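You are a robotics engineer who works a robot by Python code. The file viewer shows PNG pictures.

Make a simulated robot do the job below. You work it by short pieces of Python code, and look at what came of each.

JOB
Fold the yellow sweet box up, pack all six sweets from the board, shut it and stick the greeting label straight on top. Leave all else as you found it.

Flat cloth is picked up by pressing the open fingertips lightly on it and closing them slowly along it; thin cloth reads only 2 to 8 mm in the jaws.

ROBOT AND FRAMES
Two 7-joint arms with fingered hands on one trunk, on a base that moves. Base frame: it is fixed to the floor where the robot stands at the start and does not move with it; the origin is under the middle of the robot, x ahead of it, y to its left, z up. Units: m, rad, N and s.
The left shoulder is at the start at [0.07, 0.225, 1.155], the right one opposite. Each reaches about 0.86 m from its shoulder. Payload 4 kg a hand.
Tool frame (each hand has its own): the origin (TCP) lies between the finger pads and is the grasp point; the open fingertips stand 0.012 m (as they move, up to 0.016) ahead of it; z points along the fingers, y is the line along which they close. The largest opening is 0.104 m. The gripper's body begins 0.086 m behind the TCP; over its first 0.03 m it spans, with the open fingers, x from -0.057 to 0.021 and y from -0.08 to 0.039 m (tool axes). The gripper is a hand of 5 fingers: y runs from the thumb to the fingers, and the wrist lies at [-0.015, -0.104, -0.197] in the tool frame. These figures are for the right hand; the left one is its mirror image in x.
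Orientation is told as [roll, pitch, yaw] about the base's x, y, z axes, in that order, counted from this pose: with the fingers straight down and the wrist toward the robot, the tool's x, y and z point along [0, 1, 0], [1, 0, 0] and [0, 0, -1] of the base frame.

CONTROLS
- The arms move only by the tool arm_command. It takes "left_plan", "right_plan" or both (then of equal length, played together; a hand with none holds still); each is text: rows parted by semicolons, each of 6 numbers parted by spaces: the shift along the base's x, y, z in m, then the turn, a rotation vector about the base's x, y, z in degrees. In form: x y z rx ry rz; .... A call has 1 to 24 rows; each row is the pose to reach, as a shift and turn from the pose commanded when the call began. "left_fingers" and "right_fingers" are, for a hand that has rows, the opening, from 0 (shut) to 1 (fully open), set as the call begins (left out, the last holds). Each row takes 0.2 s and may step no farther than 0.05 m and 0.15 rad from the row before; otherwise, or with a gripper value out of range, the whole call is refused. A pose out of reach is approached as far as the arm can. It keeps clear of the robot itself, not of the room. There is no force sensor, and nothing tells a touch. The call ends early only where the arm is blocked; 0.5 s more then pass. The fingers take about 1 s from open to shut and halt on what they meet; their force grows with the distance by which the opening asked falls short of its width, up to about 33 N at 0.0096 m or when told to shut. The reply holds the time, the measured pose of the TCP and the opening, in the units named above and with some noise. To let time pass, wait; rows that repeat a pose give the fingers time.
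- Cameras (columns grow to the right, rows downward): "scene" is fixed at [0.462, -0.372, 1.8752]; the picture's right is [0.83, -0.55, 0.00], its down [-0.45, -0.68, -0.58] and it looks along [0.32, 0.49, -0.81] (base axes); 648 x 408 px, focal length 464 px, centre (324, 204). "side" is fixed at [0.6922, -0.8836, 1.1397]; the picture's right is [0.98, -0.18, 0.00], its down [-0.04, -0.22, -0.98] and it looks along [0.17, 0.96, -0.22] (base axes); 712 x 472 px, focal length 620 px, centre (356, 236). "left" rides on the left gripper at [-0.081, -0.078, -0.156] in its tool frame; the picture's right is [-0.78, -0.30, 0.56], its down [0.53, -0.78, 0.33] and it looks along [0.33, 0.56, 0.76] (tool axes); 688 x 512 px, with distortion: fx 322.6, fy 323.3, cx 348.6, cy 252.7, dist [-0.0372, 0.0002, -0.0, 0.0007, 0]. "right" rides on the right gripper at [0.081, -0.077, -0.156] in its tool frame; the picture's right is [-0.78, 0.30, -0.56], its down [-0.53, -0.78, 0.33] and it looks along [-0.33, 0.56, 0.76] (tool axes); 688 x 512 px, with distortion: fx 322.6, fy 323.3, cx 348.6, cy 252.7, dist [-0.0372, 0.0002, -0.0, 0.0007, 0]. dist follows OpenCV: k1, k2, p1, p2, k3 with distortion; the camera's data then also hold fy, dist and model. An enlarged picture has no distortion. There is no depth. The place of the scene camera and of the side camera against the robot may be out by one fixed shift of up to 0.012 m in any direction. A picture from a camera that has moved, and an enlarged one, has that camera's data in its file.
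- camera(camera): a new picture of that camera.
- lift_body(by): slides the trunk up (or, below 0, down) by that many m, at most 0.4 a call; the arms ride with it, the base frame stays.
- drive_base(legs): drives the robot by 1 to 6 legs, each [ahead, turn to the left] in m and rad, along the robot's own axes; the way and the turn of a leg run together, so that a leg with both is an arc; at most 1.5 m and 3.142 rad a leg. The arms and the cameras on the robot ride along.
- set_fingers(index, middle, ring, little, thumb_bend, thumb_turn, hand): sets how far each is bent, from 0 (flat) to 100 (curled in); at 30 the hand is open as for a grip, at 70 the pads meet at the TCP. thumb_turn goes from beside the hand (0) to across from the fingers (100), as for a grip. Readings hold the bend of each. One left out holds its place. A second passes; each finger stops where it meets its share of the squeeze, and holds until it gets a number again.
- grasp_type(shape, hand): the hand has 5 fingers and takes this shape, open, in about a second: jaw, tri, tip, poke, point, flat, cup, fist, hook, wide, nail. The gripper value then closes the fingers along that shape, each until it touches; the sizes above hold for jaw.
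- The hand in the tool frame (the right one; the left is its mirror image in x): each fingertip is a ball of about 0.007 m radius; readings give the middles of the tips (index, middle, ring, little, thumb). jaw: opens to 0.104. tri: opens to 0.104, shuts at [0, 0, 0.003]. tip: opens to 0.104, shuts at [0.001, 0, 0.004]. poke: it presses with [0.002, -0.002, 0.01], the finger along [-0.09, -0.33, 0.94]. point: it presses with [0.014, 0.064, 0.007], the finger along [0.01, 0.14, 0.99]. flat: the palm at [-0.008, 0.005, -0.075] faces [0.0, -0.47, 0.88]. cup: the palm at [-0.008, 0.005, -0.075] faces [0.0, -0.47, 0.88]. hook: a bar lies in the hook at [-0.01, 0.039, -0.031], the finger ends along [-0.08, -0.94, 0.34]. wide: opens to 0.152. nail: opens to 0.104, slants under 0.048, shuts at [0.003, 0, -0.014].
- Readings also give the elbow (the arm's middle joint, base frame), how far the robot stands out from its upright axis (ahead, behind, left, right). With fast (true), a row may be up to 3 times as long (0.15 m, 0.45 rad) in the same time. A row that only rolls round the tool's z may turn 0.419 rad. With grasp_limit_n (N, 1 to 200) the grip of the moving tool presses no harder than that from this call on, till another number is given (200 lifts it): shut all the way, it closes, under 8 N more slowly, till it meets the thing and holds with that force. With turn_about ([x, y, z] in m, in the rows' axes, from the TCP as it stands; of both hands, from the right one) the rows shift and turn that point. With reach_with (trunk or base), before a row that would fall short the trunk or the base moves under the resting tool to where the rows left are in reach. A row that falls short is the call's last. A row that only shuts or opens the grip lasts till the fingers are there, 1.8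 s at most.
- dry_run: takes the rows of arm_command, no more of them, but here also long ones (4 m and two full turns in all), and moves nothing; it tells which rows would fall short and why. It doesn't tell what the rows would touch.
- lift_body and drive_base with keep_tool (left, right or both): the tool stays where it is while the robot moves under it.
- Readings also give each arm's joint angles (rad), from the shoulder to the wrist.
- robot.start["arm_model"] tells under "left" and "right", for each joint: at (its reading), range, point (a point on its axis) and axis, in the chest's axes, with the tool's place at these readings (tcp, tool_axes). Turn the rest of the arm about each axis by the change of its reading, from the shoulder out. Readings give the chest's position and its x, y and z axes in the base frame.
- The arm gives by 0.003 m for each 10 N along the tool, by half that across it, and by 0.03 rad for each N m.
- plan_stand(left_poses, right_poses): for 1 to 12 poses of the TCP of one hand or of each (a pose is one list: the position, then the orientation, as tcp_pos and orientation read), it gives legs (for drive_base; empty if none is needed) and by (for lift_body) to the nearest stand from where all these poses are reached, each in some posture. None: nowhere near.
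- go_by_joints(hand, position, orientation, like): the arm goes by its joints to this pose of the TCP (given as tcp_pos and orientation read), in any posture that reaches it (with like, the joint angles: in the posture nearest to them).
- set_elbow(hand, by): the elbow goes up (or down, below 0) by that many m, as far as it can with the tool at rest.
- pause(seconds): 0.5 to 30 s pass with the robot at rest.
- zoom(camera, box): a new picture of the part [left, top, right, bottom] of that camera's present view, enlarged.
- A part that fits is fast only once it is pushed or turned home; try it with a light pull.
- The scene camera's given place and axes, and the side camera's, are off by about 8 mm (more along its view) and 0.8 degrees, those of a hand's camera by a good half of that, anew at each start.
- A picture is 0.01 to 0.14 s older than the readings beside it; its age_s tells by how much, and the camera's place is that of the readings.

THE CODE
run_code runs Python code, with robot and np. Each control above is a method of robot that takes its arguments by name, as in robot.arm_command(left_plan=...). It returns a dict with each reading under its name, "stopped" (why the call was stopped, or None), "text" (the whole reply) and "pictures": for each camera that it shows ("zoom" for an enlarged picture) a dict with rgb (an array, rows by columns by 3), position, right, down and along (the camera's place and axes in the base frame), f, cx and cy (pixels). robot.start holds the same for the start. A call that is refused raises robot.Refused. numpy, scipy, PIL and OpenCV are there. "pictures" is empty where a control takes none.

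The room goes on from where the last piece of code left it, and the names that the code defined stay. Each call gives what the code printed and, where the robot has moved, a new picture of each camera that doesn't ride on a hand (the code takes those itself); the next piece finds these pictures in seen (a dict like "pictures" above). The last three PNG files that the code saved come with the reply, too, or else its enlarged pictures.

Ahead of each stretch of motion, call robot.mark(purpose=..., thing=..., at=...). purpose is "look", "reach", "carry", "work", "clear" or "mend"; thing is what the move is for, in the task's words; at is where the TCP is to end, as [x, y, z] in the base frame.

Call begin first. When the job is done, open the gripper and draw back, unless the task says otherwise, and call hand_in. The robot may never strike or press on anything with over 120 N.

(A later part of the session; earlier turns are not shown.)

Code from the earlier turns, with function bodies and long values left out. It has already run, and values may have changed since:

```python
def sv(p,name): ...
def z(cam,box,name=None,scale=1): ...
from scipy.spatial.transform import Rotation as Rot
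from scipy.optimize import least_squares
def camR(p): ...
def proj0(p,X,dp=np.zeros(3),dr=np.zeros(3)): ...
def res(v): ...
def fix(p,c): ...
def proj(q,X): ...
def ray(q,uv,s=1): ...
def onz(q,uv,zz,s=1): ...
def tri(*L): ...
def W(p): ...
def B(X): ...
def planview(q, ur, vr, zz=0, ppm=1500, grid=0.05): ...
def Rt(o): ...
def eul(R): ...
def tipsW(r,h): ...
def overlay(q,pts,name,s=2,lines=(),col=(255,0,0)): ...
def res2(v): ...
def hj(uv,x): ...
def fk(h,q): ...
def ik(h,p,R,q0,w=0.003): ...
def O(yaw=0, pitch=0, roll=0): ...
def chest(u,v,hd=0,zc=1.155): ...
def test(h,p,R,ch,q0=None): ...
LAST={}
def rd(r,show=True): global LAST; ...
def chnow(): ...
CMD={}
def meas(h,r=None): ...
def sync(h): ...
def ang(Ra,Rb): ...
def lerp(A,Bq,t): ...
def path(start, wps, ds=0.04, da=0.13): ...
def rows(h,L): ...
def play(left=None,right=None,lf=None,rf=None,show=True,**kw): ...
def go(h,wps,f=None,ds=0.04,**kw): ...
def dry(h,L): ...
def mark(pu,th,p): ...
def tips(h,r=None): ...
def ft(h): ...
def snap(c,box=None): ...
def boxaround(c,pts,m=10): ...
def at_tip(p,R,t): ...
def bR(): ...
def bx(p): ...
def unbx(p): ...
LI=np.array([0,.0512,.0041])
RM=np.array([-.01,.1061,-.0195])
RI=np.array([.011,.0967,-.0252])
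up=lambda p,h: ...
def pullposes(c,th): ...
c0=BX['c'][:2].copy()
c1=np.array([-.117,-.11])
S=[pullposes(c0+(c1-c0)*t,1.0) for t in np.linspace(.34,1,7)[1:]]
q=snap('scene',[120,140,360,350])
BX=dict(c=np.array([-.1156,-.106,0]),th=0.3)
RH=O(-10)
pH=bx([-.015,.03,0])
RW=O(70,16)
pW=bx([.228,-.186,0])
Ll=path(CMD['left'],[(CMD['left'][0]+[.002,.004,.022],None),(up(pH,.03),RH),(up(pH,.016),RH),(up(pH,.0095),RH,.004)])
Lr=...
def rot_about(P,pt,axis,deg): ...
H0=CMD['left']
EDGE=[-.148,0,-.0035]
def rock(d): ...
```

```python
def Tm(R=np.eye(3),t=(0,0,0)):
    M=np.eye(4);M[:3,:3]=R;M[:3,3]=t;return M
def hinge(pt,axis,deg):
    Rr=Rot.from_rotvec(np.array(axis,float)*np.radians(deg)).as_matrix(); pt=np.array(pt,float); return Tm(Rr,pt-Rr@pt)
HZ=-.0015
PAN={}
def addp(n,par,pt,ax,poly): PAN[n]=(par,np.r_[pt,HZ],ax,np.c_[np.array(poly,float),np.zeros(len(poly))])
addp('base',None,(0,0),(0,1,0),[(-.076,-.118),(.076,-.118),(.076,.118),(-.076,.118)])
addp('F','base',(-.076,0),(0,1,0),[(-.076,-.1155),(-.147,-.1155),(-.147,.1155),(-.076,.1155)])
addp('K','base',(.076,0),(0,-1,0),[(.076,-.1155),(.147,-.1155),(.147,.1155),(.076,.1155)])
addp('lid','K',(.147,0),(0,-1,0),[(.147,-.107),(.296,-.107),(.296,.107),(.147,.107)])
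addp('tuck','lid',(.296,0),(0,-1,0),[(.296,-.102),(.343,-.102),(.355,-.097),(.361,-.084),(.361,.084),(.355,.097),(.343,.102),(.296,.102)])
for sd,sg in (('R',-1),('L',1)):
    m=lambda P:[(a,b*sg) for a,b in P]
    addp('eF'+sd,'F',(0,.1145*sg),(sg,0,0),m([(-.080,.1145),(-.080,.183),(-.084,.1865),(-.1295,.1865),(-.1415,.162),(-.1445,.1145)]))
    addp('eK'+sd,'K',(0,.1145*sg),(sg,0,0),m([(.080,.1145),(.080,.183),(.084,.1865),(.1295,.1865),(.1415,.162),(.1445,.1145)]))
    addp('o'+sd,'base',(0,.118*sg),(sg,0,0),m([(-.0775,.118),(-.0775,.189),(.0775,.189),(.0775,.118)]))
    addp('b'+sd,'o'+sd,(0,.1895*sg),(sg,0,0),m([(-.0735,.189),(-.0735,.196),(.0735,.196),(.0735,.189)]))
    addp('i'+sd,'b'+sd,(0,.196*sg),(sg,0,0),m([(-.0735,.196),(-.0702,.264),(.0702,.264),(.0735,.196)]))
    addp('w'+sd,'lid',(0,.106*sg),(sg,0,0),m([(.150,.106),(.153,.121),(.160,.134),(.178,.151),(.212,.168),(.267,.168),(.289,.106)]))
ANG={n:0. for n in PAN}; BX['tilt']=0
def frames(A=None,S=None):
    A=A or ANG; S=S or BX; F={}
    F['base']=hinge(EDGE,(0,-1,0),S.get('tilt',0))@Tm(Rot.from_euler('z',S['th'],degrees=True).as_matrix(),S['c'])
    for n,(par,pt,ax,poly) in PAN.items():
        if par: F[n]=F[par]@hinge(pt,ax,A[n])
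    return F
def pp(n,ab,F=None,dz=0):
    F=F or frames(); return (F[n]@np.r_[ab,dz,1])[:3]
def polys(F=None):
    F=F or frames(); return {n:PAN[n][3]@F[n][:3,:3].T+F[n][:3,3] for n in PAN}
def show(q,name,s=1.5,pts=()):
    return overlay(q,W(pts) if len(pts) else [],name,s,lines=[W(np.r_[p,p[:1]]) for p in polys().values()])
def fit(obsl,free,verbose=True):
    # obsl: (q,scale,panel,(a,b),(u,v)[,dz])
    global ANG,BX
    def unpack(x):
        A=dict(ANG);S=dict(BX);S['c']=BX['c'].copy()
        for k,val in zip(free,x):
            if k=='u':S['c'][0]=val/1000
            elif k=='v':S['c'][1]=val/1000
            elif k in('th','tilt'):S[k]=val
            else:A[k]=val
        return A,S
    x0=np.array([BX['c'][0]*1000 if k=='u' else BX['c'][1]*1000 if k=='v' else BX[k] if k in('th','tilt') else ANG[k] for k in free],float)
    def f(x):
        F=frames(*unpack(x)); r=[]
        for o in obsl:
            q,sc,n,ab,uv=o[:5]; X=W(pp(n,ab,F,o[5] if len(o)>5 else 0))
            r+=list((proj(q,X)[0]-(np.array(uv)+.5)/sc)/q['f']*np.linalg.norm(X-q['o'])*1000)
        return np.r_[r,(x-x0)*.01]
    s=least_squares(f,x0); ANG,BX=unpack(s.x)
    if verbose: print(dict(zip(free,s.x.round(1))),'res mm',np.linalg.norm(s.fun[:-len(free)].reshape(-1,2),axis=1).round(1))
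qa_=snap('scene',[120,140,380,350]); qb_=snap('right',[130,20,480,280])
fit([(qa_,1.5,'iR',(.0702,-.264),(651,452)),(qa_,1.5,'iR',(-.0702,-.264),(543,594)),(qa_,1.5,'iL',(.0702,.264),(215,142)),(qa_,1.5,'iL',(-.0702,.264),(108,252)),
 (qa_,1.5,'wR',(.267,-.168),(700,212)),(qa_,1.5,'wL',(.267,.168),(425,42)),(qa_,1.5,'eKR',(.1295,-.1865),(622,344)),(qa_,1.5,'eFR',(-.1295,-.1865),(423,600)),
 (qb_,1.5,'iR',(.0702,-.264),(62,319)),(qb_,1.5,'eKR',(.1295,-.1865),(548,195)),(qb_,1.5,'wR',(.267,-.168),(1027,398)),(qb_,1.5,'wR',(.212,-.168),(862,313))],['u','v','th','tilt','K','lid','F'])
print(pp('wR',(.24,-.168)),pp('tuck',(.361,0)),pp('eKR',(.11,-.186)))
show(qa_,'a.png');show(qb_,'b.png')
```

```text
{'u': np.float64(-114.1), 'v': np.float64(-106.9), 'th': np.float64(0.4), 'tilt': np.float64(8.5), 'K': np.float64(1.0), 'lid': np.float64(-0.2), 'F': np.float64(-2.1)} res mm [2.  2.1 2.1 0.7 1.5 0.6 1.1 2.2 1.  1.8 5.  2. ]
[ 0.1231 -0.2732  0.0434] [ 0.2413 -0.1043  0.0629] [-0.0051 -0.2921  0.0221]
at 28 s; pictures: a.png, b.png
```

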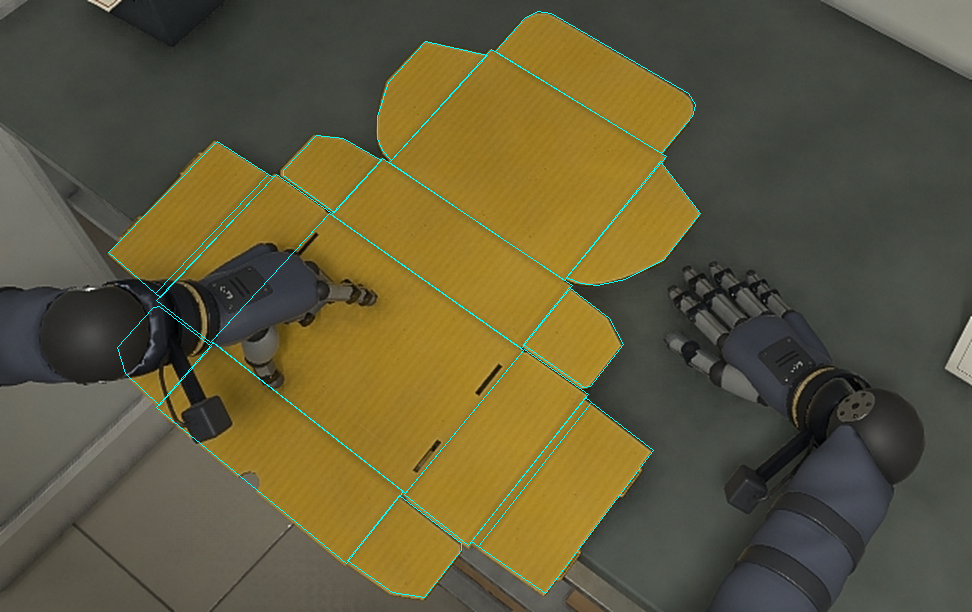

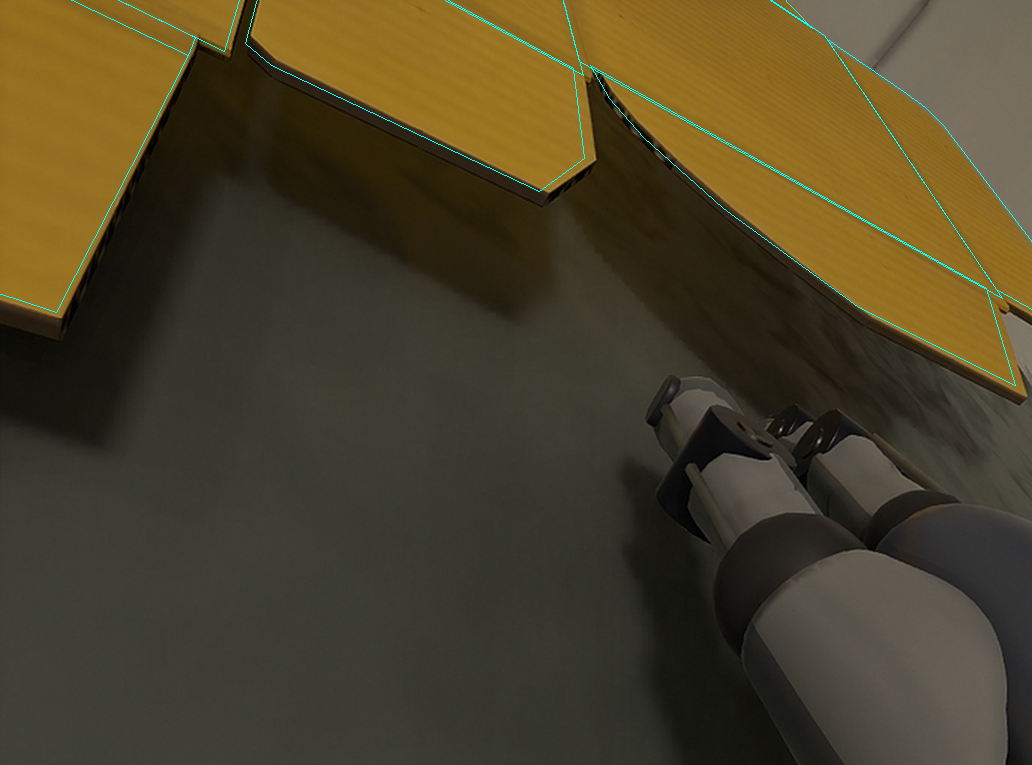

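```python
from scipy.optimize import brentq
MCP=np.array([[.012,.0293,-.079],[-.010,.0356,-.081],[-.029,.029,-.0824],[-.047,.020,-.081]]); LEN=[(.045,.025,.0165),(.049,.029,.0175),(.047,.028,.017),(.037,.0205,.0155)]
def skel(h,tp=None):
    # spheres (centre in tool frame, radius, tag)
    tp=np.array(LAST[h+'_fingertips'] if tp is None else tp,float).copy()
    if h=='left': tp[:,0]*=-1
    S=[]
    def seg(a,b,r0,r1,tag):
        n=max(2,int(np.linalg.norm(b-a)/.005)+1)
        for t in np.linspace(0,1,n): S.append((a+(b-a)*t,r0+(r1-r0)*t,tag))
    for i in range(4):
        m=MCP[i];t=tp[i];l=LEN[i]; d=t-m; D=np.hypot(d[1],d[2]) if 0 else np.linalg.norm(d)
        ch=lambda k:np.cumsum([l[j]*np.exp(-1j*k*c) for j,c in enumerate((0,1,1.75))])
        k=0 if D>=sum(l) else (brentq(lambda k:abs(ch(k)[-1])-D,0,1.9) if abs(ch(1.9)[-1])<D else 1.9)
        c=ch(k); c=c*(d[2]+1j*d[1])/c[-1]
        J=[m]+[m+[d[0]*f,x.imag,x.real] for x,f in zip(c,(.5,.8,1))]
        nm=('idx','mid','ring','lit')[i]
        seg(J[0],J[1],.0095,.0088,nm+'1');seg(J[1],J[2],.0088,.0078,nm+'2');seg(J[2],J[3],.0078,.007,nm+'3')
        seg(np.array([-.015+(m[0]+.017)*.6,-.035,-.112]),m,.017,.012,'palm')
    c=np.array([.010,-.028,-.095]);t=tp[4]; mp=c+(t-c)*.45
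    seg(c,mp,.014,.013,'th1');seg(mp,t,.0098,.0078,'th2')
    seg(np.array([-.015,-.053,-.126]),np.array([-.015,-.104,-.197]),.034,.04,'wrist');S.append((np.array([-.015,-.104,-.197]),.05,'wrist'))
    S.append((np.array([.088,-.085,-.168]),.024,'cam')); seg(np.array([.088,-.085,-.168]),np.array([0,-.08,-.16]),.008,.008,'cam')
    Cc=np.array([s[0] for s in S]); 
    if h=='left': Cc[:,0]*=-1
    return Cc,np.array([s[1] for s in S]),[s[2] for s in S]
def pdist(X,n,F):
    # distance of points to the panel's mid plane polygon, minus half the thickness
    M=F[n]; Lc=(X-M[:3,3])@M[:3,:3]; Pq=PAN[n][3][:,:2]; A=Pq; Bq=np.roll(Pq,-1,0); E=Bq-A
    w=Lc[:,None,:2]-A[None]; t=np.clip((w*E).sum(2)/(E*E).sum(1),0,1); d2=((w-t[...,None]*E)**2).sum(2).min(1)
    cr=E[None,:,0]*w[...,1]-E[None,:,1]*w[...,0]; ins=(cr>=0).all(1)|(cr<=0).all(1)
    return np.sqrt(np.where(ins,0,d2)+(Lc[:,2]+.0015)**2)-.0015
def clear(sk,P,F=None,names=None):
    F=F or frames(); X=P[0]+sk[0]@P[1].T; out={}
    for n in (names or PAN):
        d=pdist(X,n,F)-sk[1]; i=d.argmin(); out[n]=(round(float(d[i]),4),sk[2][i])
    if names is None:
        on=X[:,0]>-.15; d=np.where(on,X[:,2]+.0035,np.hypot(X[:,0]+.15,np.maximum(X[:,2]+.0035,0)))-sk[1]; i=d.argmin(); out['counter']=(round(float(d[i]),4),sk[2][i])
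    return out
def near(sk,P,F=None,lim=.012): return {k:v for k,v in clear(sk,P,F).items() if v[0]<lim}
def hh(skl,Pl,skr,Pr):
    A=Pl[0]+skl[0]@Pl[1].T;Bq=Pr[0]+skr[0]@Pr[1].T; D=np.linalg.norm(A[:,None]-Bq[None],axis=2)-skl[1][:,None]-skr[1][None]; i,j=np.unravel_index(D.argmin(),D.shape); return round(float(D[i,j]),3),skl[2][i],skr[2][j]
def touch(sk,P,dirn,F,names,gap=0):
    # back the pose off against dirn, then advance until it touches
    dirn=np.array(dirn,float)/np.linalg.norm(dirn); s=-.06
    for _ in range(200):
        d=min(v[0] for v in clear(sk,(P[0]+dirn*s,P[1]),F,names).values())-gap
        if d<2e-4 or s>.08: break
        s+=max(d*.9,2e-4)
    return P[0]+dirn*s,P[1]
BX.update(c=np.array([-.115,-.1065,0]),th=.35); ANG.update(K=0,lid=0,F=0)
skR=skel('right'); skL=skel('left')
Pin=(at_tip(bx([.222,-.138,.0055]),O(74,17),RM),O(74,17)); print('in',near(skR,Pin))
S0=dict(BX,tilt=0); KP={}
for thK,r_,b_,yaw,pit in ((20,.146,-.136,78,18),(30,.142,-.132,83,18),(45,.135,-.124,90,17),(60,.125,-.113,96,16),(75,.11,-.102,100,15),(90,.095,-.095,104,14),(100,.085,-.092,106,14),(110,.08,-.09,106,14)):
    F=frames(dict(ANG,K=thK),S0); t=np.radians(thK); Rr=O(yaw,pit)
    P_=(at_tip(bx([.076+r_*np.cos(t),b_,r_*np.sin(t)]),Rr,RM),Rr)
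    P_=touch(skR,P_,bR()@[-np.sin(t),0,np.cos(t)],F,['K','lid','wR','eKR']); KP[thK]=P_
    q,e,el,wr=test('right',P_[0],P_[1],chnow(),LAST['right_joint angles'])
    print(thK,unbx(P_[0]+P_[1]@RM).round(3),near(skR,P_,F),'ik',round(e,3),q.round(1),'| L',near(skL,H0,F,.03),hh(skL,H0,skR,P_))
```

```text
in {'wR': (-0.0027, 'mid2'), 'counter': (0.0013, 'mid3')}
20 [ 0.226 -0.136  0.016] {'wR': (0.0, 'mid1'), 'counter': (0.0116, 'mid3')} ik 0.0 [ 1.1  0.2 -0.6  0.4  1.6 -1.3 -1.6] | L {'base': (-0.0022, 'idx3'), 'F': (0.0038, 'th2'), 'counter': (0.0013, 'idx3')} (0.22, 'idx3', 'idx3')
30 [ 0.218 -0.132  0.038] {'wR': (0.0001, 'idx2')} ik 0.0 [ 1.2  0.2 -0.6  0.3  1.6 -1.4 -1.7] | L {'base': (-0.0022, 'idx3'), 'F': (0.0038, 'th2'), 'counter': (0.0013, 'idx3')} (0.216, 'idx2', 'idx3')
45 [ 0.2   -0.124  0.067] {'wR': (0.0001, 'idx1')} ik 0.001 [ 1.3  0.1 -0.6  0.2  1.6 -1.5 -1.7] | L {'base': (-0.0022, 'idx3'), 'F': (0.0038, 'th2'), 'counter': (0.0013, 'idx3')} (0.203, 'idx1', 'idx3')
60 [ 0.171 -0.113  0.09 ] {'wR': (0.0, 'idx1')} ik 0.0 [ 1.2  0.2 -0.7  0.5  1.6 -1.6 -1.6] | L {'base': (-0.0022, 'idx3'), 'F': (0.0038, 'th2'), 'counter': (0.0013, 'idx3')} (0.178, 'palm', 'idx3')
75 [ 0.153 -0.102  0.093] {'wR': (0.0001, 'th2')} ik 0.0 [ 1.2  0.2 -0.7  0.5  1.6 -1.6 -1.6] | L {'base': (-0.0022, 'idx3'), 'F': (0.0038, 'th2'), 'counter': (0.0013, 'idx3')} (0.16, 'palm', 'idx3')
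90 [ 0.121 -0.095  0.095] {'wR': (0.0, 'th2')} ik 0.0 [ 1.1  0.3 -0.7  0.7  1.6 -1.6 -1.5] | L {'base': (-0.0022, 'idx3'), 'F': (0.0038, 'th2'), 'counter': (0.0013, 'idx3')} (0.135, 'palm', 'idx3')
100 [ 0.1   -0.092  0.091] {'wR': (0.0, 'th2')} ik 0.0 [ 1.1  0.3 -0.7  0.8  1.7 -1.6 -1.5] | L {'base': (-0.0022, 'idx3'), 'F': (0.0038, 'th2'), 'lid': (0.0244, 'palm'), 'counter': (0.0013, 'idx3')} (0.119, 'palm', 'mid3')
110 [ 0.082 -0.09   0.087] {'wR': (0.0, 'th2')} ik 0.0 [ 1.   0.3 -0.7  1.   1.7 -1.6 -1.4] | L {'base': (-0.0022, 'idx3'), 'F': (0.0038, 'th2'), 'K': (0.021, 'mid1'), 'lid': (0.0065, 'palm'), 'wL': (0.0298, 'palm'), 'counter': (0.0013, 'idx3')} (0.107, 'palm', 'mid3')
at 28 s; pictures: none, as the robot has not moved
```

```python
Pin=(at_tip(bx([.222,-.142,.0055]),O(74,18),RM),O(74,18))
mark('work','back wall and lid of the sweet box',KP[45][0])
Lr=path(CMD['right'],[(Pin[0],Pin[1],.016)]); n0=len(Lr)
Lr+=path(Pin,[(KP[20][0],KP[20][1],.005)]); n1=len(Lr)-n0
Hd=(H0[0]+[0,0,-.0005],H0[1])
Ll=[CMD['left']]*n0+[rock(d) for d in np.linspace(12,0,n1+1)[1:-1]]+[Hd]
Lr+=path(KP[20],[(KP[30][0],KP[30][1],.012),(KP[45][0],KP[45][1],.012)])
dry('right',Lr)
r=play(left=Ll,right=Lr); print(unbx(tips('left')[[0,4]])); ft('right')
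BX['tilt']=0; ANG['K']=45
qa_=snap('scene',[120,130,380,350]); qb_=snap('side',[80,150,400,340]); show(qa_,'a.png'); show(qb_,'b.png')
```

```text
dry right 11 every row is in reach
t 30.9 stopped: None chest [-0.6   -0.2    0.329]
  left [-0.1298 -0.076   0.0125] ypr [-9.5  0.8  0.2] w 0.0889 q [ 0.49  0.61 -0.77  2.2   0.36 -1.56  0.8 ] el [-0.38  0.2   0.09]
  right [ 0.0753 -0.3268  0.017 ] ypr [89.9 17.  -0.3] w 0.0 q [ 1.3   0.11 -0.62  0.08  1.58 -1.5  -1.78] el [-0.21 -0.45  0.25]
  err left [0.0009 0.0001 0.0035] [ 0.1 -0.8  0.5]
  err right [-0.0008 -0.0018  0.0001] [-0.  -0.3 -0.2]
[[ 0.0355  0.0223  0.009 ]
 [-0.0651  0.0393  0.0092]]
right flat [1.0, 0.0, 0.0, 2.0, 71.0, 0.0] [[0.0099, 0.0938, -0.0208], [-0.0111, 0.1058, -0.0189], [-0.0333, 0.0981, -0.024], [-0.0557, 0.0748, -0.0332], [0.0405, 0.0574, -0.0472]]
at 32 s; pictures: scene, side, a.png, b.png
```

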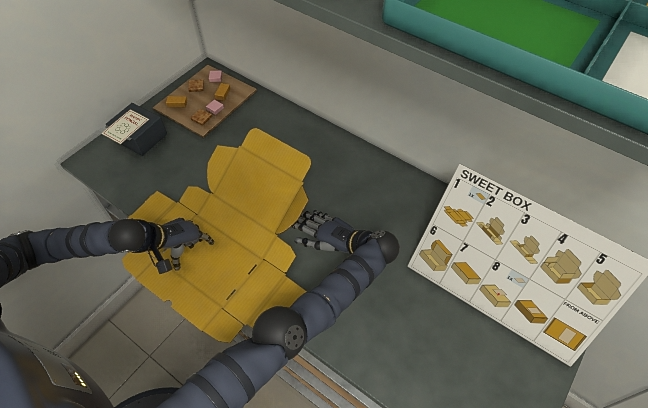

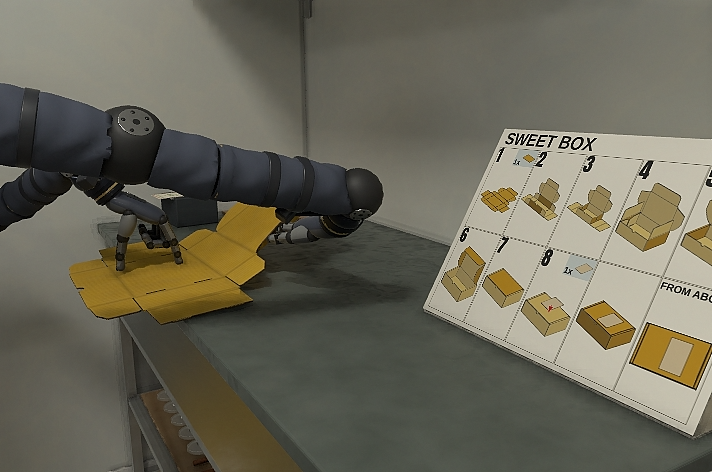

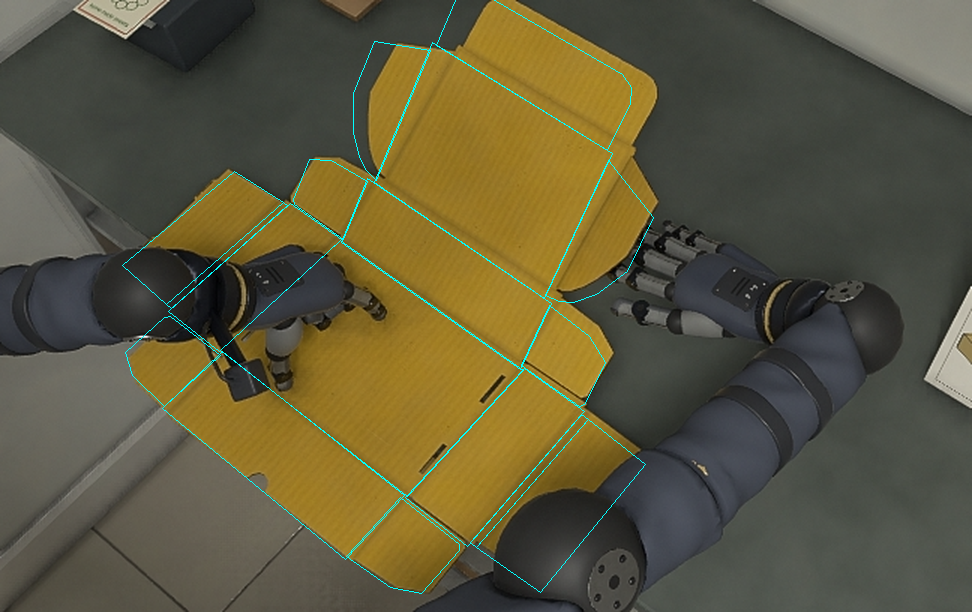

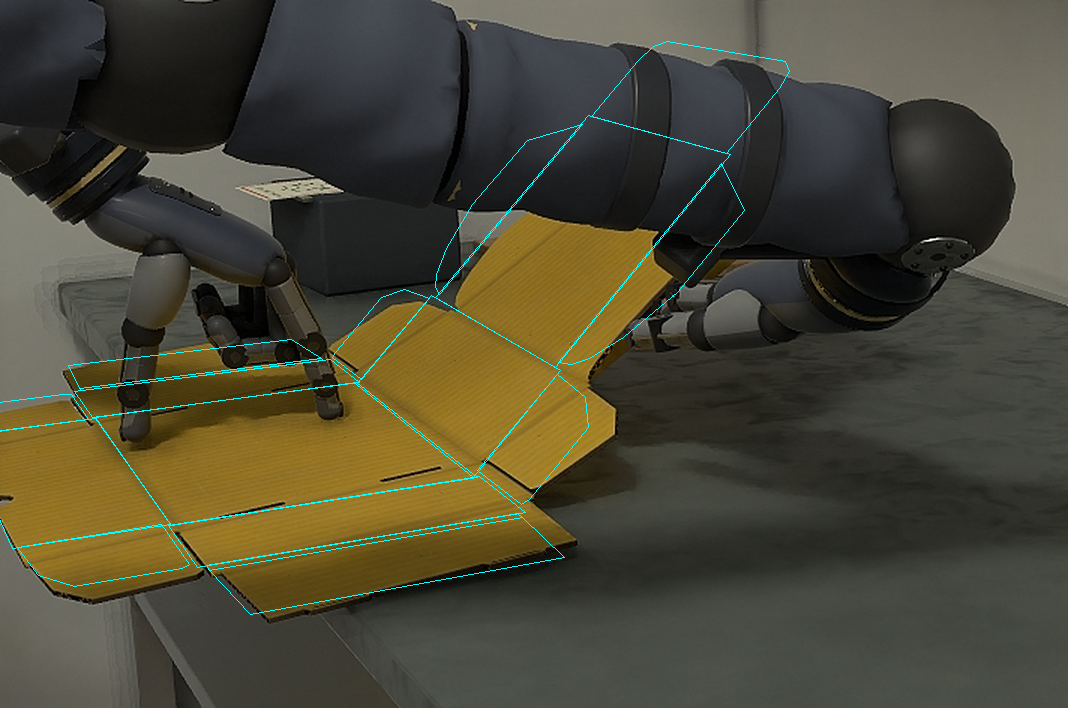

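```python
fit([(qa_,1.5,'iL',(.0702,.264),(230,170)),(qa_,1.5,'wR',(.267,-.168),(657,203)),(qa_,1.5,'eKR',(.1295,-.1865),(613,353)),(qa_,1.5,'lid',(.296,-.107),(635,147)),(qa_,1.5,'lid',(.296,.107),(455,47)),(qa_,1.5,'wL',(.267,.168),(397,48)),(qa_,1.5,'eFR',(-.1295,-.1865),(424,600)),
(qa_,1.5,'base',(.0405,-.1113),(492,389)),(qa_,1.5,'base',(-.0405,-.1113),(433,458)),(qa_,1.5,'lid',(.149,-.107),(556,290)),
(qb_,1.5,'iR',(.0702,-.264),(577,541)),(qb_,1.5,'iR',(-.0702,-.264),(269,617)),(qb_,1.5,'eKR',(.1295,-.1865),(615,407)),(qb_,1.5,'eFR',(-.1295,-.1865),(88,597)),(qb_,1.5,'base',(.0405,-.1113),(410,474)),(qb_,1.5,'base',(-.0405,-.1113),(253,510))],['u','v','th','tilt','K','lid','wR','F'])
qc_=snap('right'); show(qc_,'a.png',1.6); show(qa_,'b.png')
print(near(skel('right'),meas('right')))
```

```text
{'u': np.float64(-114.3), 'v': np.float64(-108.5), 'th': np.float64(1.4), 'tilt': np.float64(4.4), 'K': np.float64(30.6), 'lid': np.float64(-5.2), 'wR': np.float64(25.1), 'F': np.float64(2.3)} res mm [1.3 2.4 0.9 1.8 3.1 4.9 7.2 2.2 3.1 3.  1.6 1.9 8.2 0.6 0.3 1.5]
{'wR': (0.0079, 'mid1')}
at 32 s; pictures: a.png, b.png
```

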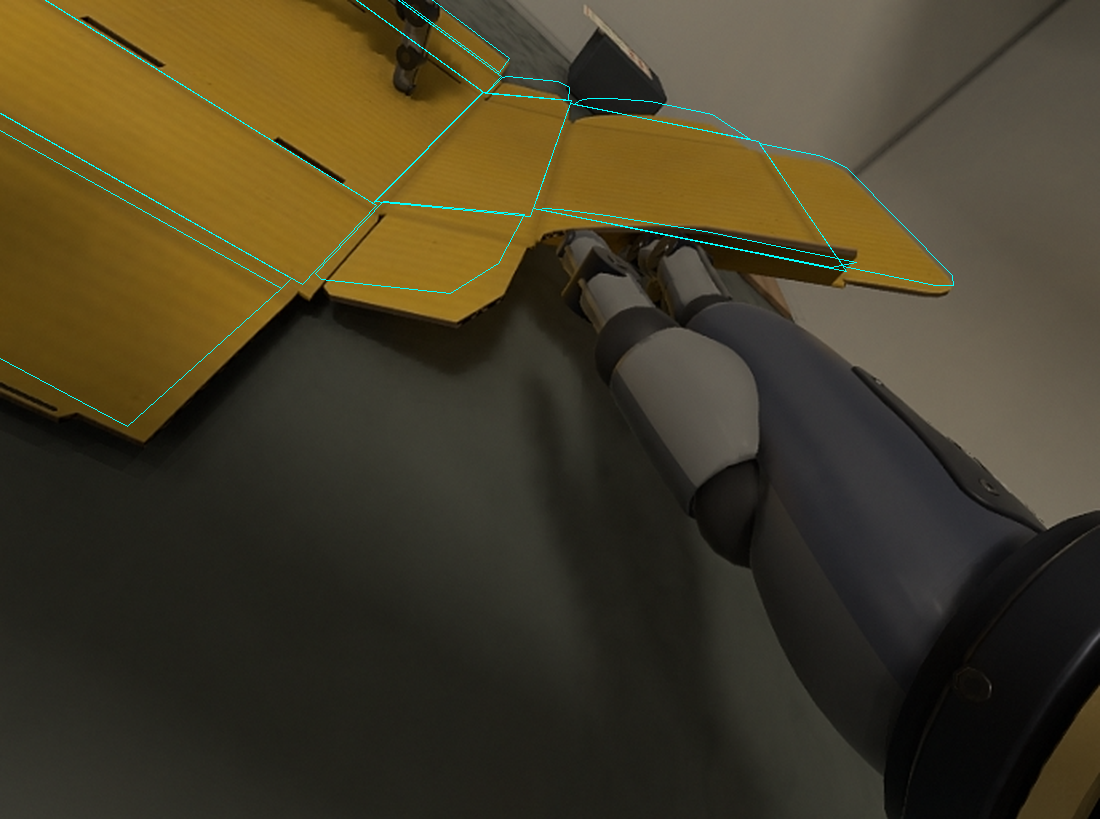

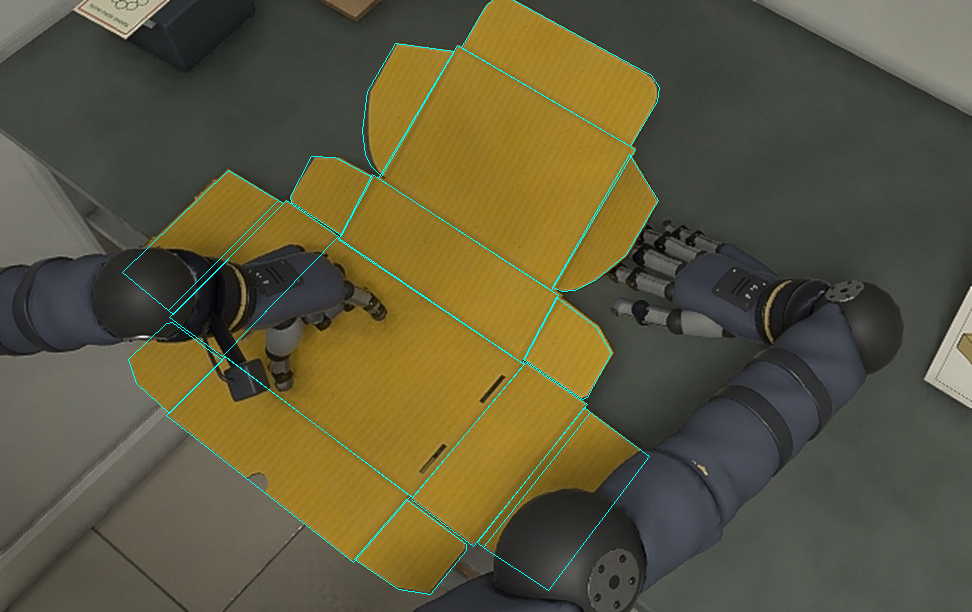

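```python
fit([(qa_,1.5,'iL',(.0702,.264),(230,170)),(qa_,1.5,'wR',(.267,-.168),(657,203)),(qa_,1.5,'eKR',(.1295,-.1865),(613,353)),(qa_,1.5,'lid',(.296,-.107),(635,147)),(qa_,1.5,'lid',(.296,.107),(455,47)),(qa_,1.5,'wL',(.267,.168),(397,48)),
(qa_,1.5,'base',(.0405,-.1113),(492,389)),(qa_,1.5,'base',(-.0405,-.1113),(433,458)),(qa_,1.5,'lid',(.149,-.107),(556,290)),
(qb_,1.5,'iR',(.0702,-.264),(577,541)),(qb_,1.5,'iR',(-.0702,-.264),(269,617)),(qb_,1.5,'eKR',(.1295,-.1865),(615,407)),(qb_,1.5,'base',(.0405,-.1113),(410,474)),(qb_,1.5,'base',(-.0405,-.1113),(253,510)),
(qc_,1.6,'iR',(.0702,-.264),(146,441)),(qc_,1.6,'eKR',(.1295,-.1865),(459,323)),(qc_,1.6,'base',(.0405,-.1113),(309,160)),(qc_,1.6,'base',(-.0405,-.1113),(122,41)),(qc_,1.6,'wR',(.267,-.168),(856,250)),(qc_,1.6,'lid',(.296,-.107),(846,283))],['u','v','th','tilt','K','lid','wR','eKR','oR'])
S0=dict(BX,tilt=0); A0={n:0. for n in PAN}; KP={}
for thK,r_,b_,yaw,pit in ((38,.115,-.10,90,20),(48,.095,-.093,94,19),(60,.08,-.092,98,17),(75,.071,-.092,102,15),(90,.066,-.092,105,13),(100,.064,-.092,107,12),(110,.062,-.092,109,12),(120,.06,-.092,110,12)):
    F=frames(dict(A0,K=thK),S0); t=np.radians(thK); Rr=O(yaw,pit)
    P_=(at_tip(bx([.076+r_*np.cos(t),b_,r_*np.sin(t)]),Rr,RI),Rr)
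    P_=touch(skR,P_,bR()@[-np.sin(t),0,np.cos(t)],F,['K','lid']); KP[thK]=P_
    q,e,el,wr=test('right',P_[0],P_[1],chnow(),LAST['right_joint angles'])
    print(thK,unbx(P_[0]+P_[1]@RM).round(3),near(skR,P_,F),'ik',round(e,3),q.round(1))
```

```text
{'u': np.float64(-112.8), 'v': np.float64(-108.5), 'th': np.float64(1.7), 'tilt': np.float64(3.5), 'K': np.float64(23.5), 'lid': np.float64(6.2), 'wR': np.float64(31.3), 'eKR': np.float64(4.9), 'oR': np.float64(-0.1)} res mm [1.1 4.6 2.1 1.5 3.4 3.7 3.3 3.  2.3 1.7 1.7 8.7 2.3 0.9 2.5 7.4 1.8 2.8 3.2 3.4]
38 [ 0.196 -0.09   0.058] {'lid': (0.0, 'idx3'), 'wR': (-0.0096, 'idx2')} ik 0.004 [ 1.2  0.1 -0.6  0.1  1.6 -1.4 -1.8]
48 [ 0.171 -0.081  0.058] {'lid': (0.0001, 'idx2'), 'eKR': (0.0111, 'th2'), 'wR': (-0.0106, 'idx1')} ik 0.0 [ 1.2  0.1 -0.6  0.3  1.6 -1.5 -1.7]
60 [ 0.147 -0.079  0.06 ] {'K': (0.0075, 'idx3'), 'lid': (0.0001, 'idx2'), 'eKR': (0.0079, 'th2'), 'wR': (-0.0061, 'idx1')} ik 0.0 [ 1.1  0.2 -0.6  0.5  1.6 -1.5 -1.6]
75 [ 0.122 -0.078  0.063] {'K': (0.0008, 'idx3'), 'lid': (-0.0, 'idx2'), 'eKR': (0.0082, 'th2'), 'wR': (-0.0002, 'idx1')} ik 0.0 [ 1.1  0.2 -0.7  0.7  1.6 -1.6 -1.5]
90 [ 0.103 -0.077  0.063] {'K': (-0.0, 'idx3'), 'lid': (0.0007, 'idx3'), 'eKR': (0.0073, 'th2'), 'wR': (0.0022, 'idx2')} ik 0.0 [ 1.1  0.2 -0.7  0.8  1.6 -1.6 -1.5]
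100 [ 0.091 -0.076  0.061] {'K': (0.0001, 'idx3'), 'lid': (0.0017, 'idx3'), 'eKR': (0.0066, 'th2'), 'wR': (-0.0002, 'th2')} ik 0.0 [ 1.   0.2 -0.7  0.8  1.6 -1.6 -1.5]
110 [ 0.079 -0.076  0.057] {'K': (0.0001, 'idx3'), 'lid': (0.003, 'idx3'), 'eKR': (0.0052, 'th2'), 'wR': (-0.0016, 'th2')} ik 0.0 [ 1.   0.2 -0.7  0.8  1.6 -1.6 -1.5]
120 [ 0.069 -0.076  0.052] {'K': (0.0, 'idx3'), 'lid': (0.0044, 'idx3'), 'eKR': (0.0043, 'th2'), 'wR': (-0.0003, 'th2')} ik 0.0 [ 1.   0.3 -0.7  0.9  1.6 -1.6 -1.5]
at 32 s; pictures: none, as the robot has not moved
```

```python
itip=CMD['left'][0]+CMD['left'][1]@LI
H1=rot_about(CMD['left'],itip,[0,1,0],2.5); H1=(H1[0]+[0,0,-.001],H1[1])
P0_=(CMD['right'][0]+[-.004,.02,-.012],KP[38][1])
Lr=path(CMD['right'],[(KP[k][0],KP[k][1],.012) for k in (38,48,60,75,90)])
mark('work','back wall of the sweet box',KP[90][0])
r=play(left=[H1],right=Lr); print(unbx(tips('left')[[0,4]])); ft('right')
BX['tilt']=0; ANG.update(K=90,lid=0,F=0,oR=0)
qa_=snap('scene',[120,120,380,350]); qb_=snap('side',[60,100,400,340]); show(qa_,'a.png'); show(qb_,'b.png'); qc_=snap('right'); show(qc_,'c.png')
```

```text
t 32.7 stopped: None chest [-0.599 -0.2    0.333]
  left [-0.1292 -0.0755  0.0137] ypr [-9.9 -1.7 -0.5] w 0.0896 q [ 0.51  0.6  -0.76  2.17  0.41 -1.57  0.78] el [-0.38  0.2   0.09]
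  right [ 0.0749 -0.3157  0.0149] ypr [89.6 17.4 -0.1] w 0.0961 q [ 1.24  0.13 -0.67  0.2   1.63 -1.48 -1.72] el [-0.21 -0.46  0.24]
  err left [0.0013 0.0006 0.0035] [-0.2 -0.7  0.1]
  err right [ 0.067  -0.035  -0.0048] [  4.4   0.5 -15.4]
[[ 0.0342  0.0236  0.0079]
 [-0.0657  0.0437  0.0126]]
right flat [0.0, 0.0, 0.0, 2.0, 71.0, 0.0] [[0.0107, 0.0955, -0.025], [-0.0111, 0.1058, -0.0189], [-0.0333, 0.0981, -0.024], [-0.0554, 0.0732, -0.0334], [0.0405, 0.0574, -0.0472]]
at 33 s; pictures: scene, side, a.png, b.png, c.png
```

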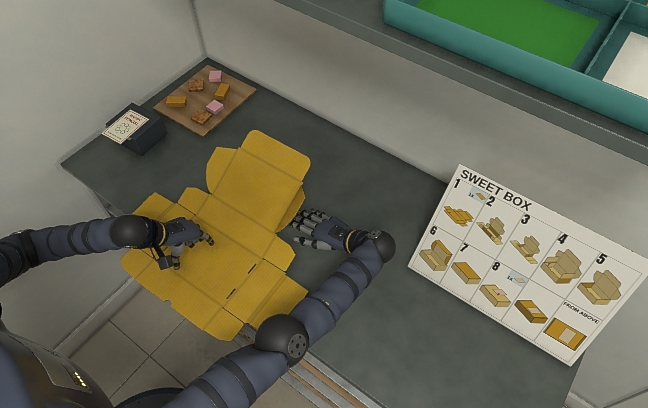

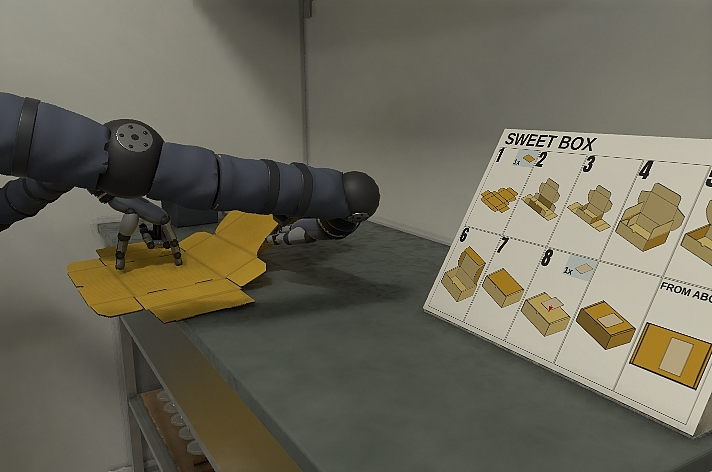

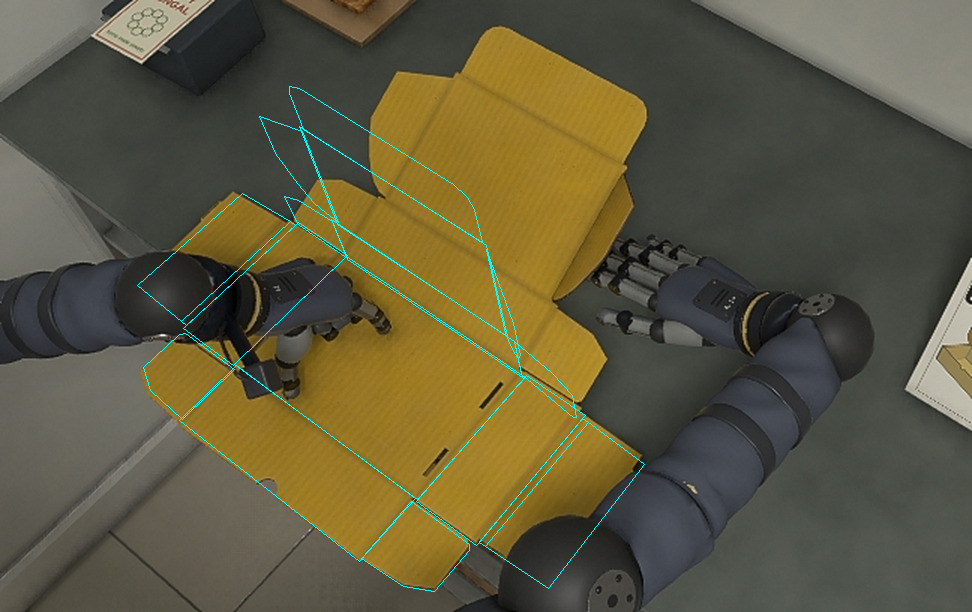

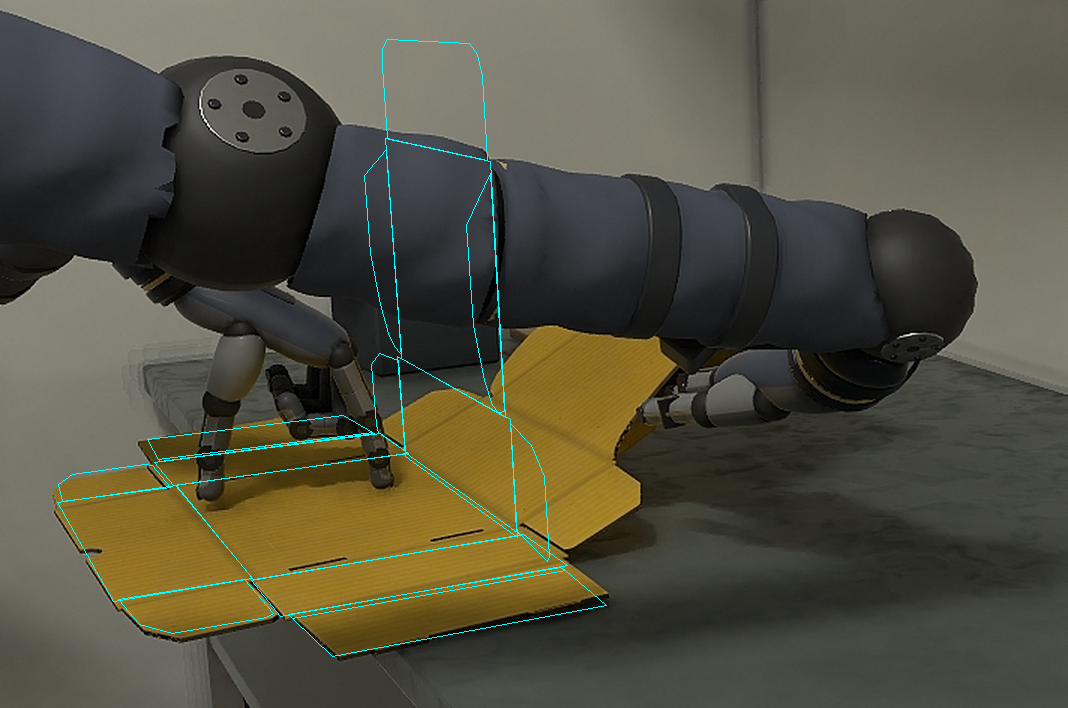

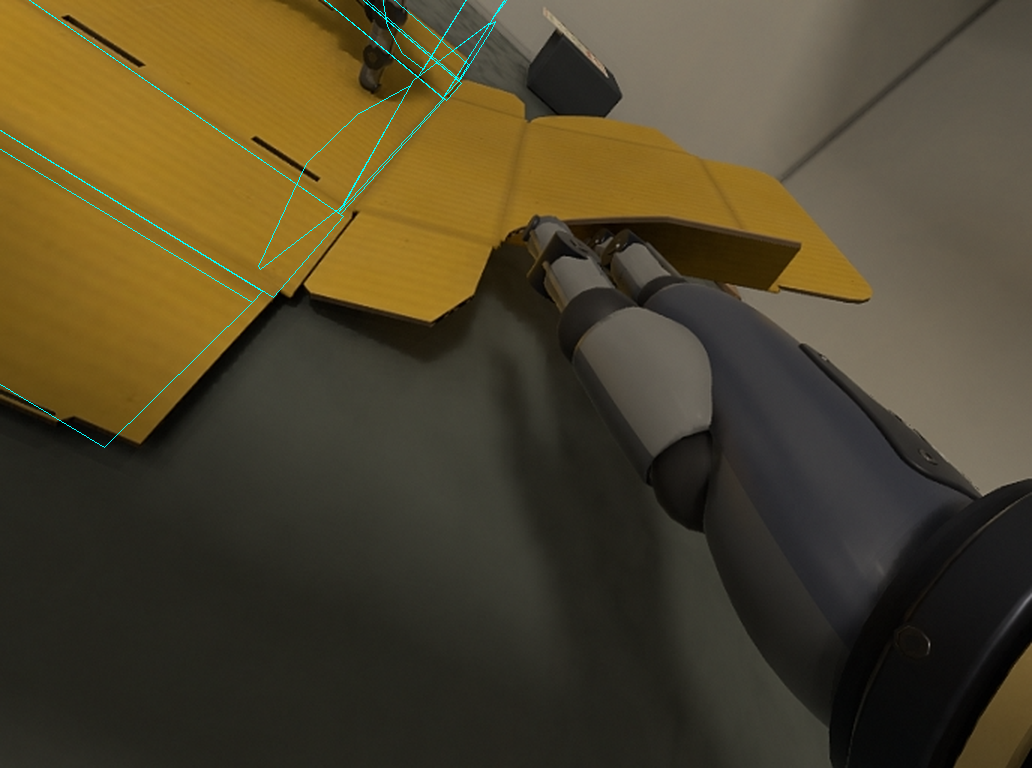

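```python
print(r['text']); print({k:v for k,v in r.items() if k not in('text','pictures') and not k.startswith(('left_','right_'))})
print(Lr[0][0],Lr[1][0],len(Lr))
```

```text
clock: 32.7
left_tcp_pos: [0.5076, 0.2908, 0.8373]
left_orientation: [-0.009, 0.03, 0.166]
left_gripper_width: 0.0896
left_shape: tip
left_bend: [36.0, 93.0, 95.0, 96.0, 35.0, 98.0]
left_fingertips: [[0.0004, 0.0508, 0.0042], [0.0095, -0.0035, -0.047], [0.0248, -0.0071, -0.0556], [0.0363, -0.0088, -0.0624], [-0.0001, -0.0512, 0.0026]]
left_joint angles: [0.508, 0.604, -0.757, 2.173, 0.414, -1.569, 0.782]
left_elbow: [0.1784, 0.4712, 0.9179]
right_tcp_pos: [0.7801, 0.1323, 0.8385]
right_orientation: [-0.001, -0.304, 1.904]
right_gripper_width: 0.0961
right_shape: flat
right_bend: [0.0, 0.0, 0.0, 2.0, 71.0, 0.0]
right_fingertips: [[0.0107, 0.0955, -0.025], [-0.0111, 0.1058, -0.0189], [-0.0333, 0.0981, -0.024], [-0.0554, 0.0732, -0.0334], [0.0405, 0.0574, -0.0472]]
right_joint angles: [1.239, 0.134, -0.667, 0.197, 1.634, -1.475, -1.719]
right_elbow: [0.554, -0.0963, 1.066]
right hand out of reach, approached as far as the arm can: row 2 (row 2: the arm is stretched; short by 0.011 m and 0.017 rad)
left joints allow a turn about the tool's z of: [4.014, -0.698]
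right joints allow a turn about the tool's z of: [0.0, 0.0]
trunk travel left (down, up): [-0.65, 0.29]
robot x, y, heading: [0.1088, 0.0183, 0.337]
stands out: [0.736, 0.27, 0.479, 0.332]
chest position: [0.106, 0.0167, 1.1564]
chest axes: [[0.9442, 0.3293, 0.0], [-0.3293, 0.9442, 0.0002], [0.0001, -0.0001, 1.0]]
{'stopped': None, 'clock': 32.7, 'right hand out of reach, approached as far as the arm can': 'row 2 (row 2: the arm is stretched; short by 0.011 m and 0.017 rad)', "left joints allow a turn about the tool's z of": [4.014, -0.698], "right joints allow a turn about the tool's z of": [0.0, 0.0], 'trunk travel left (down, up)': [-0.65, 0.29], 'robot x, y, heading': [0.1088, 0.0183, 0.337], 'stands out': [0.736, 0.27, 0.479, 0.332], 'chest position': [0.106, 0.0167, 1.1564], 'chest axes': [[0.9442, 0.3293, 0.0], [-0.3293, 0.9442, 0.0002], [0.0001, -0.0001, 1.0]]}
[ 0.0761 -0.3152  0.0135] [ 0.0761 -0.3053  0.01  ] 12
at 33 s; pictures: none, as the robot has not moved
```

```python
def play(left=None,right=None,lf=None,rf=None,show=True,**kw):
    n=max(len(left or []),len(right or [])); S={}
    for h,L in (('left',left),('right',right)):
        if L: S[h]=list(L)+[L[-1]]*(n-len(L))
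    k=int(np.ceil(n/24)); sz=int(np.ceil(n/k)); play.ok=True
    for i in range(0,n,sz):
        a={h+'_plan':rows(h,L[i:i+sz]) for h,L in S.items()}
        if i==0:
            if lf is not None: a['left_fingers']=lf
            if rf is not None: a['right_fingers']=rf
        r=robot.arm_command(**a,**kw)
        for h,L in S.items(): CMD[h]=L[i:i+sz][-1]
        rd(r,False)
        odd=[l for l in r['text'].split('\n') if not l.startswith(('clock','left_','right_','trunk travel','robot x','stands out','chest','left joints allow','right joints allow','at '))and l.strip()]
        if odd: print('TEXT:',odd)
        if r['stopped'] or any('out of reach' in l or 'short' in l for l in odd):
            print('STOPPED',r['stopped']); play.ok=False
            for h,L in S.items():
                if np.linalg.norm(meas(h)[0]-CMD[h][0])>.008: sync(h); print('synced',h)
            break
    if show:
        rd(r)
        for h in S:
            m=meas(h); print('  err',h,(m[0]-CMD[h][0]).round(4),np.degrees(Rot.from_matrix(m[1]@CMD[h][1].T).as_rotvec()).round(1))
    return r
sync('right')
ANG.update(K=25,lid=5,wR=50);BX['tilt']=3
fit([(qa_,1.5,'iL',(.0702,.264),(235,192)),(qa_,1.5,'wR',(.267,-.168),(634,204)),(qa_,1.5,'eKR',(.1295,-.1865),(608,358)),(qa_,1.5,'lid',(.296,-.107),(627,167)),(qa_,1.5,'lid',(.296,.107),(456,73)),(qa_,1.5,'wL',(.267,.168),(397,71)),
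(qa_,1.5,'base',(.0405,-.1113),(491,395)),(qa_,1.5,'base',(-.0405,-.1113),(435,462)),(qa_,1.5,'lid',(.149,-.107),(553,299)),
(qb_,1.5,'iR',(.0702,-.264),(608,595)),(qb_,1.5,'iR',(-.0702,-.264),(338,656)),(qb_,1.5,'eKR',(.1295,-.1865),(640,481)),(qb_,1.5,'base',(.0405,-.1113),(457,535)),(qb_,1.5,'base',(-.0405,-.1113),(318,564)),
(qc_,1.5,'iR',(.0702,-.264),(141,442)),(qc_,1.5,'eKR',(.1295,-.1865),(433,322)),(qc_,1.5,'base',(.0405,-.1113),(286,159)),(qc_,1.5,'base',(-.0405,-.1113),(104,41)),(qc_,1.5,'wR',(.267,-.168),(800,243)),(qc_,1.5,'lid',(.296,-.107),(778,288))],['u','v','th','tilt','K','lid','wR','eKR','oR'])
print(near(skel('right'),meas('right')), unbx(tips('right')))
print(near(skel('left'),meas('left')))
show(qc_,'a.png');show(qb_,'b.png')
```

```text
{'u': np.float64(-113.0), 'v': np.float64(-104.8), 'th': np.float64(2.9), 'tilt': np.float64(2.2), 'K': np.float64(22.9), 'lid': np.float64(3.7), 'wR': np.float64(43.7), 'eKR': np.float64(3.6), 'oR': np.float64(-0.6)} res mm [1.2 1.9 1.  1.  1.7 1.9 2.4 2.5 0.7 1.9 2.6 8.2 1.5 1.  2.1 7.  2.6 2.7 1.7 1.2]
{'lid': (0.0102, 'mid3'), 'wR': (0.0015, 'idx3')} [[ 0.1711 -0.1359  0.0673]
 [ 0.1935 -0.1255  0.0646]
 [ 0.2152 -0.1356  0.0672]
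 [ 0.2357 -0.1634  0.0687]
 [ 0.1389 -0.1771  0.0771]]
{'base': (-0.0017, 'idx3'), 'F': (0.0101, 'th2'), 'counter': (0.0044, 'idx3')}
at 33 s; pictures: a.png, b.png
```

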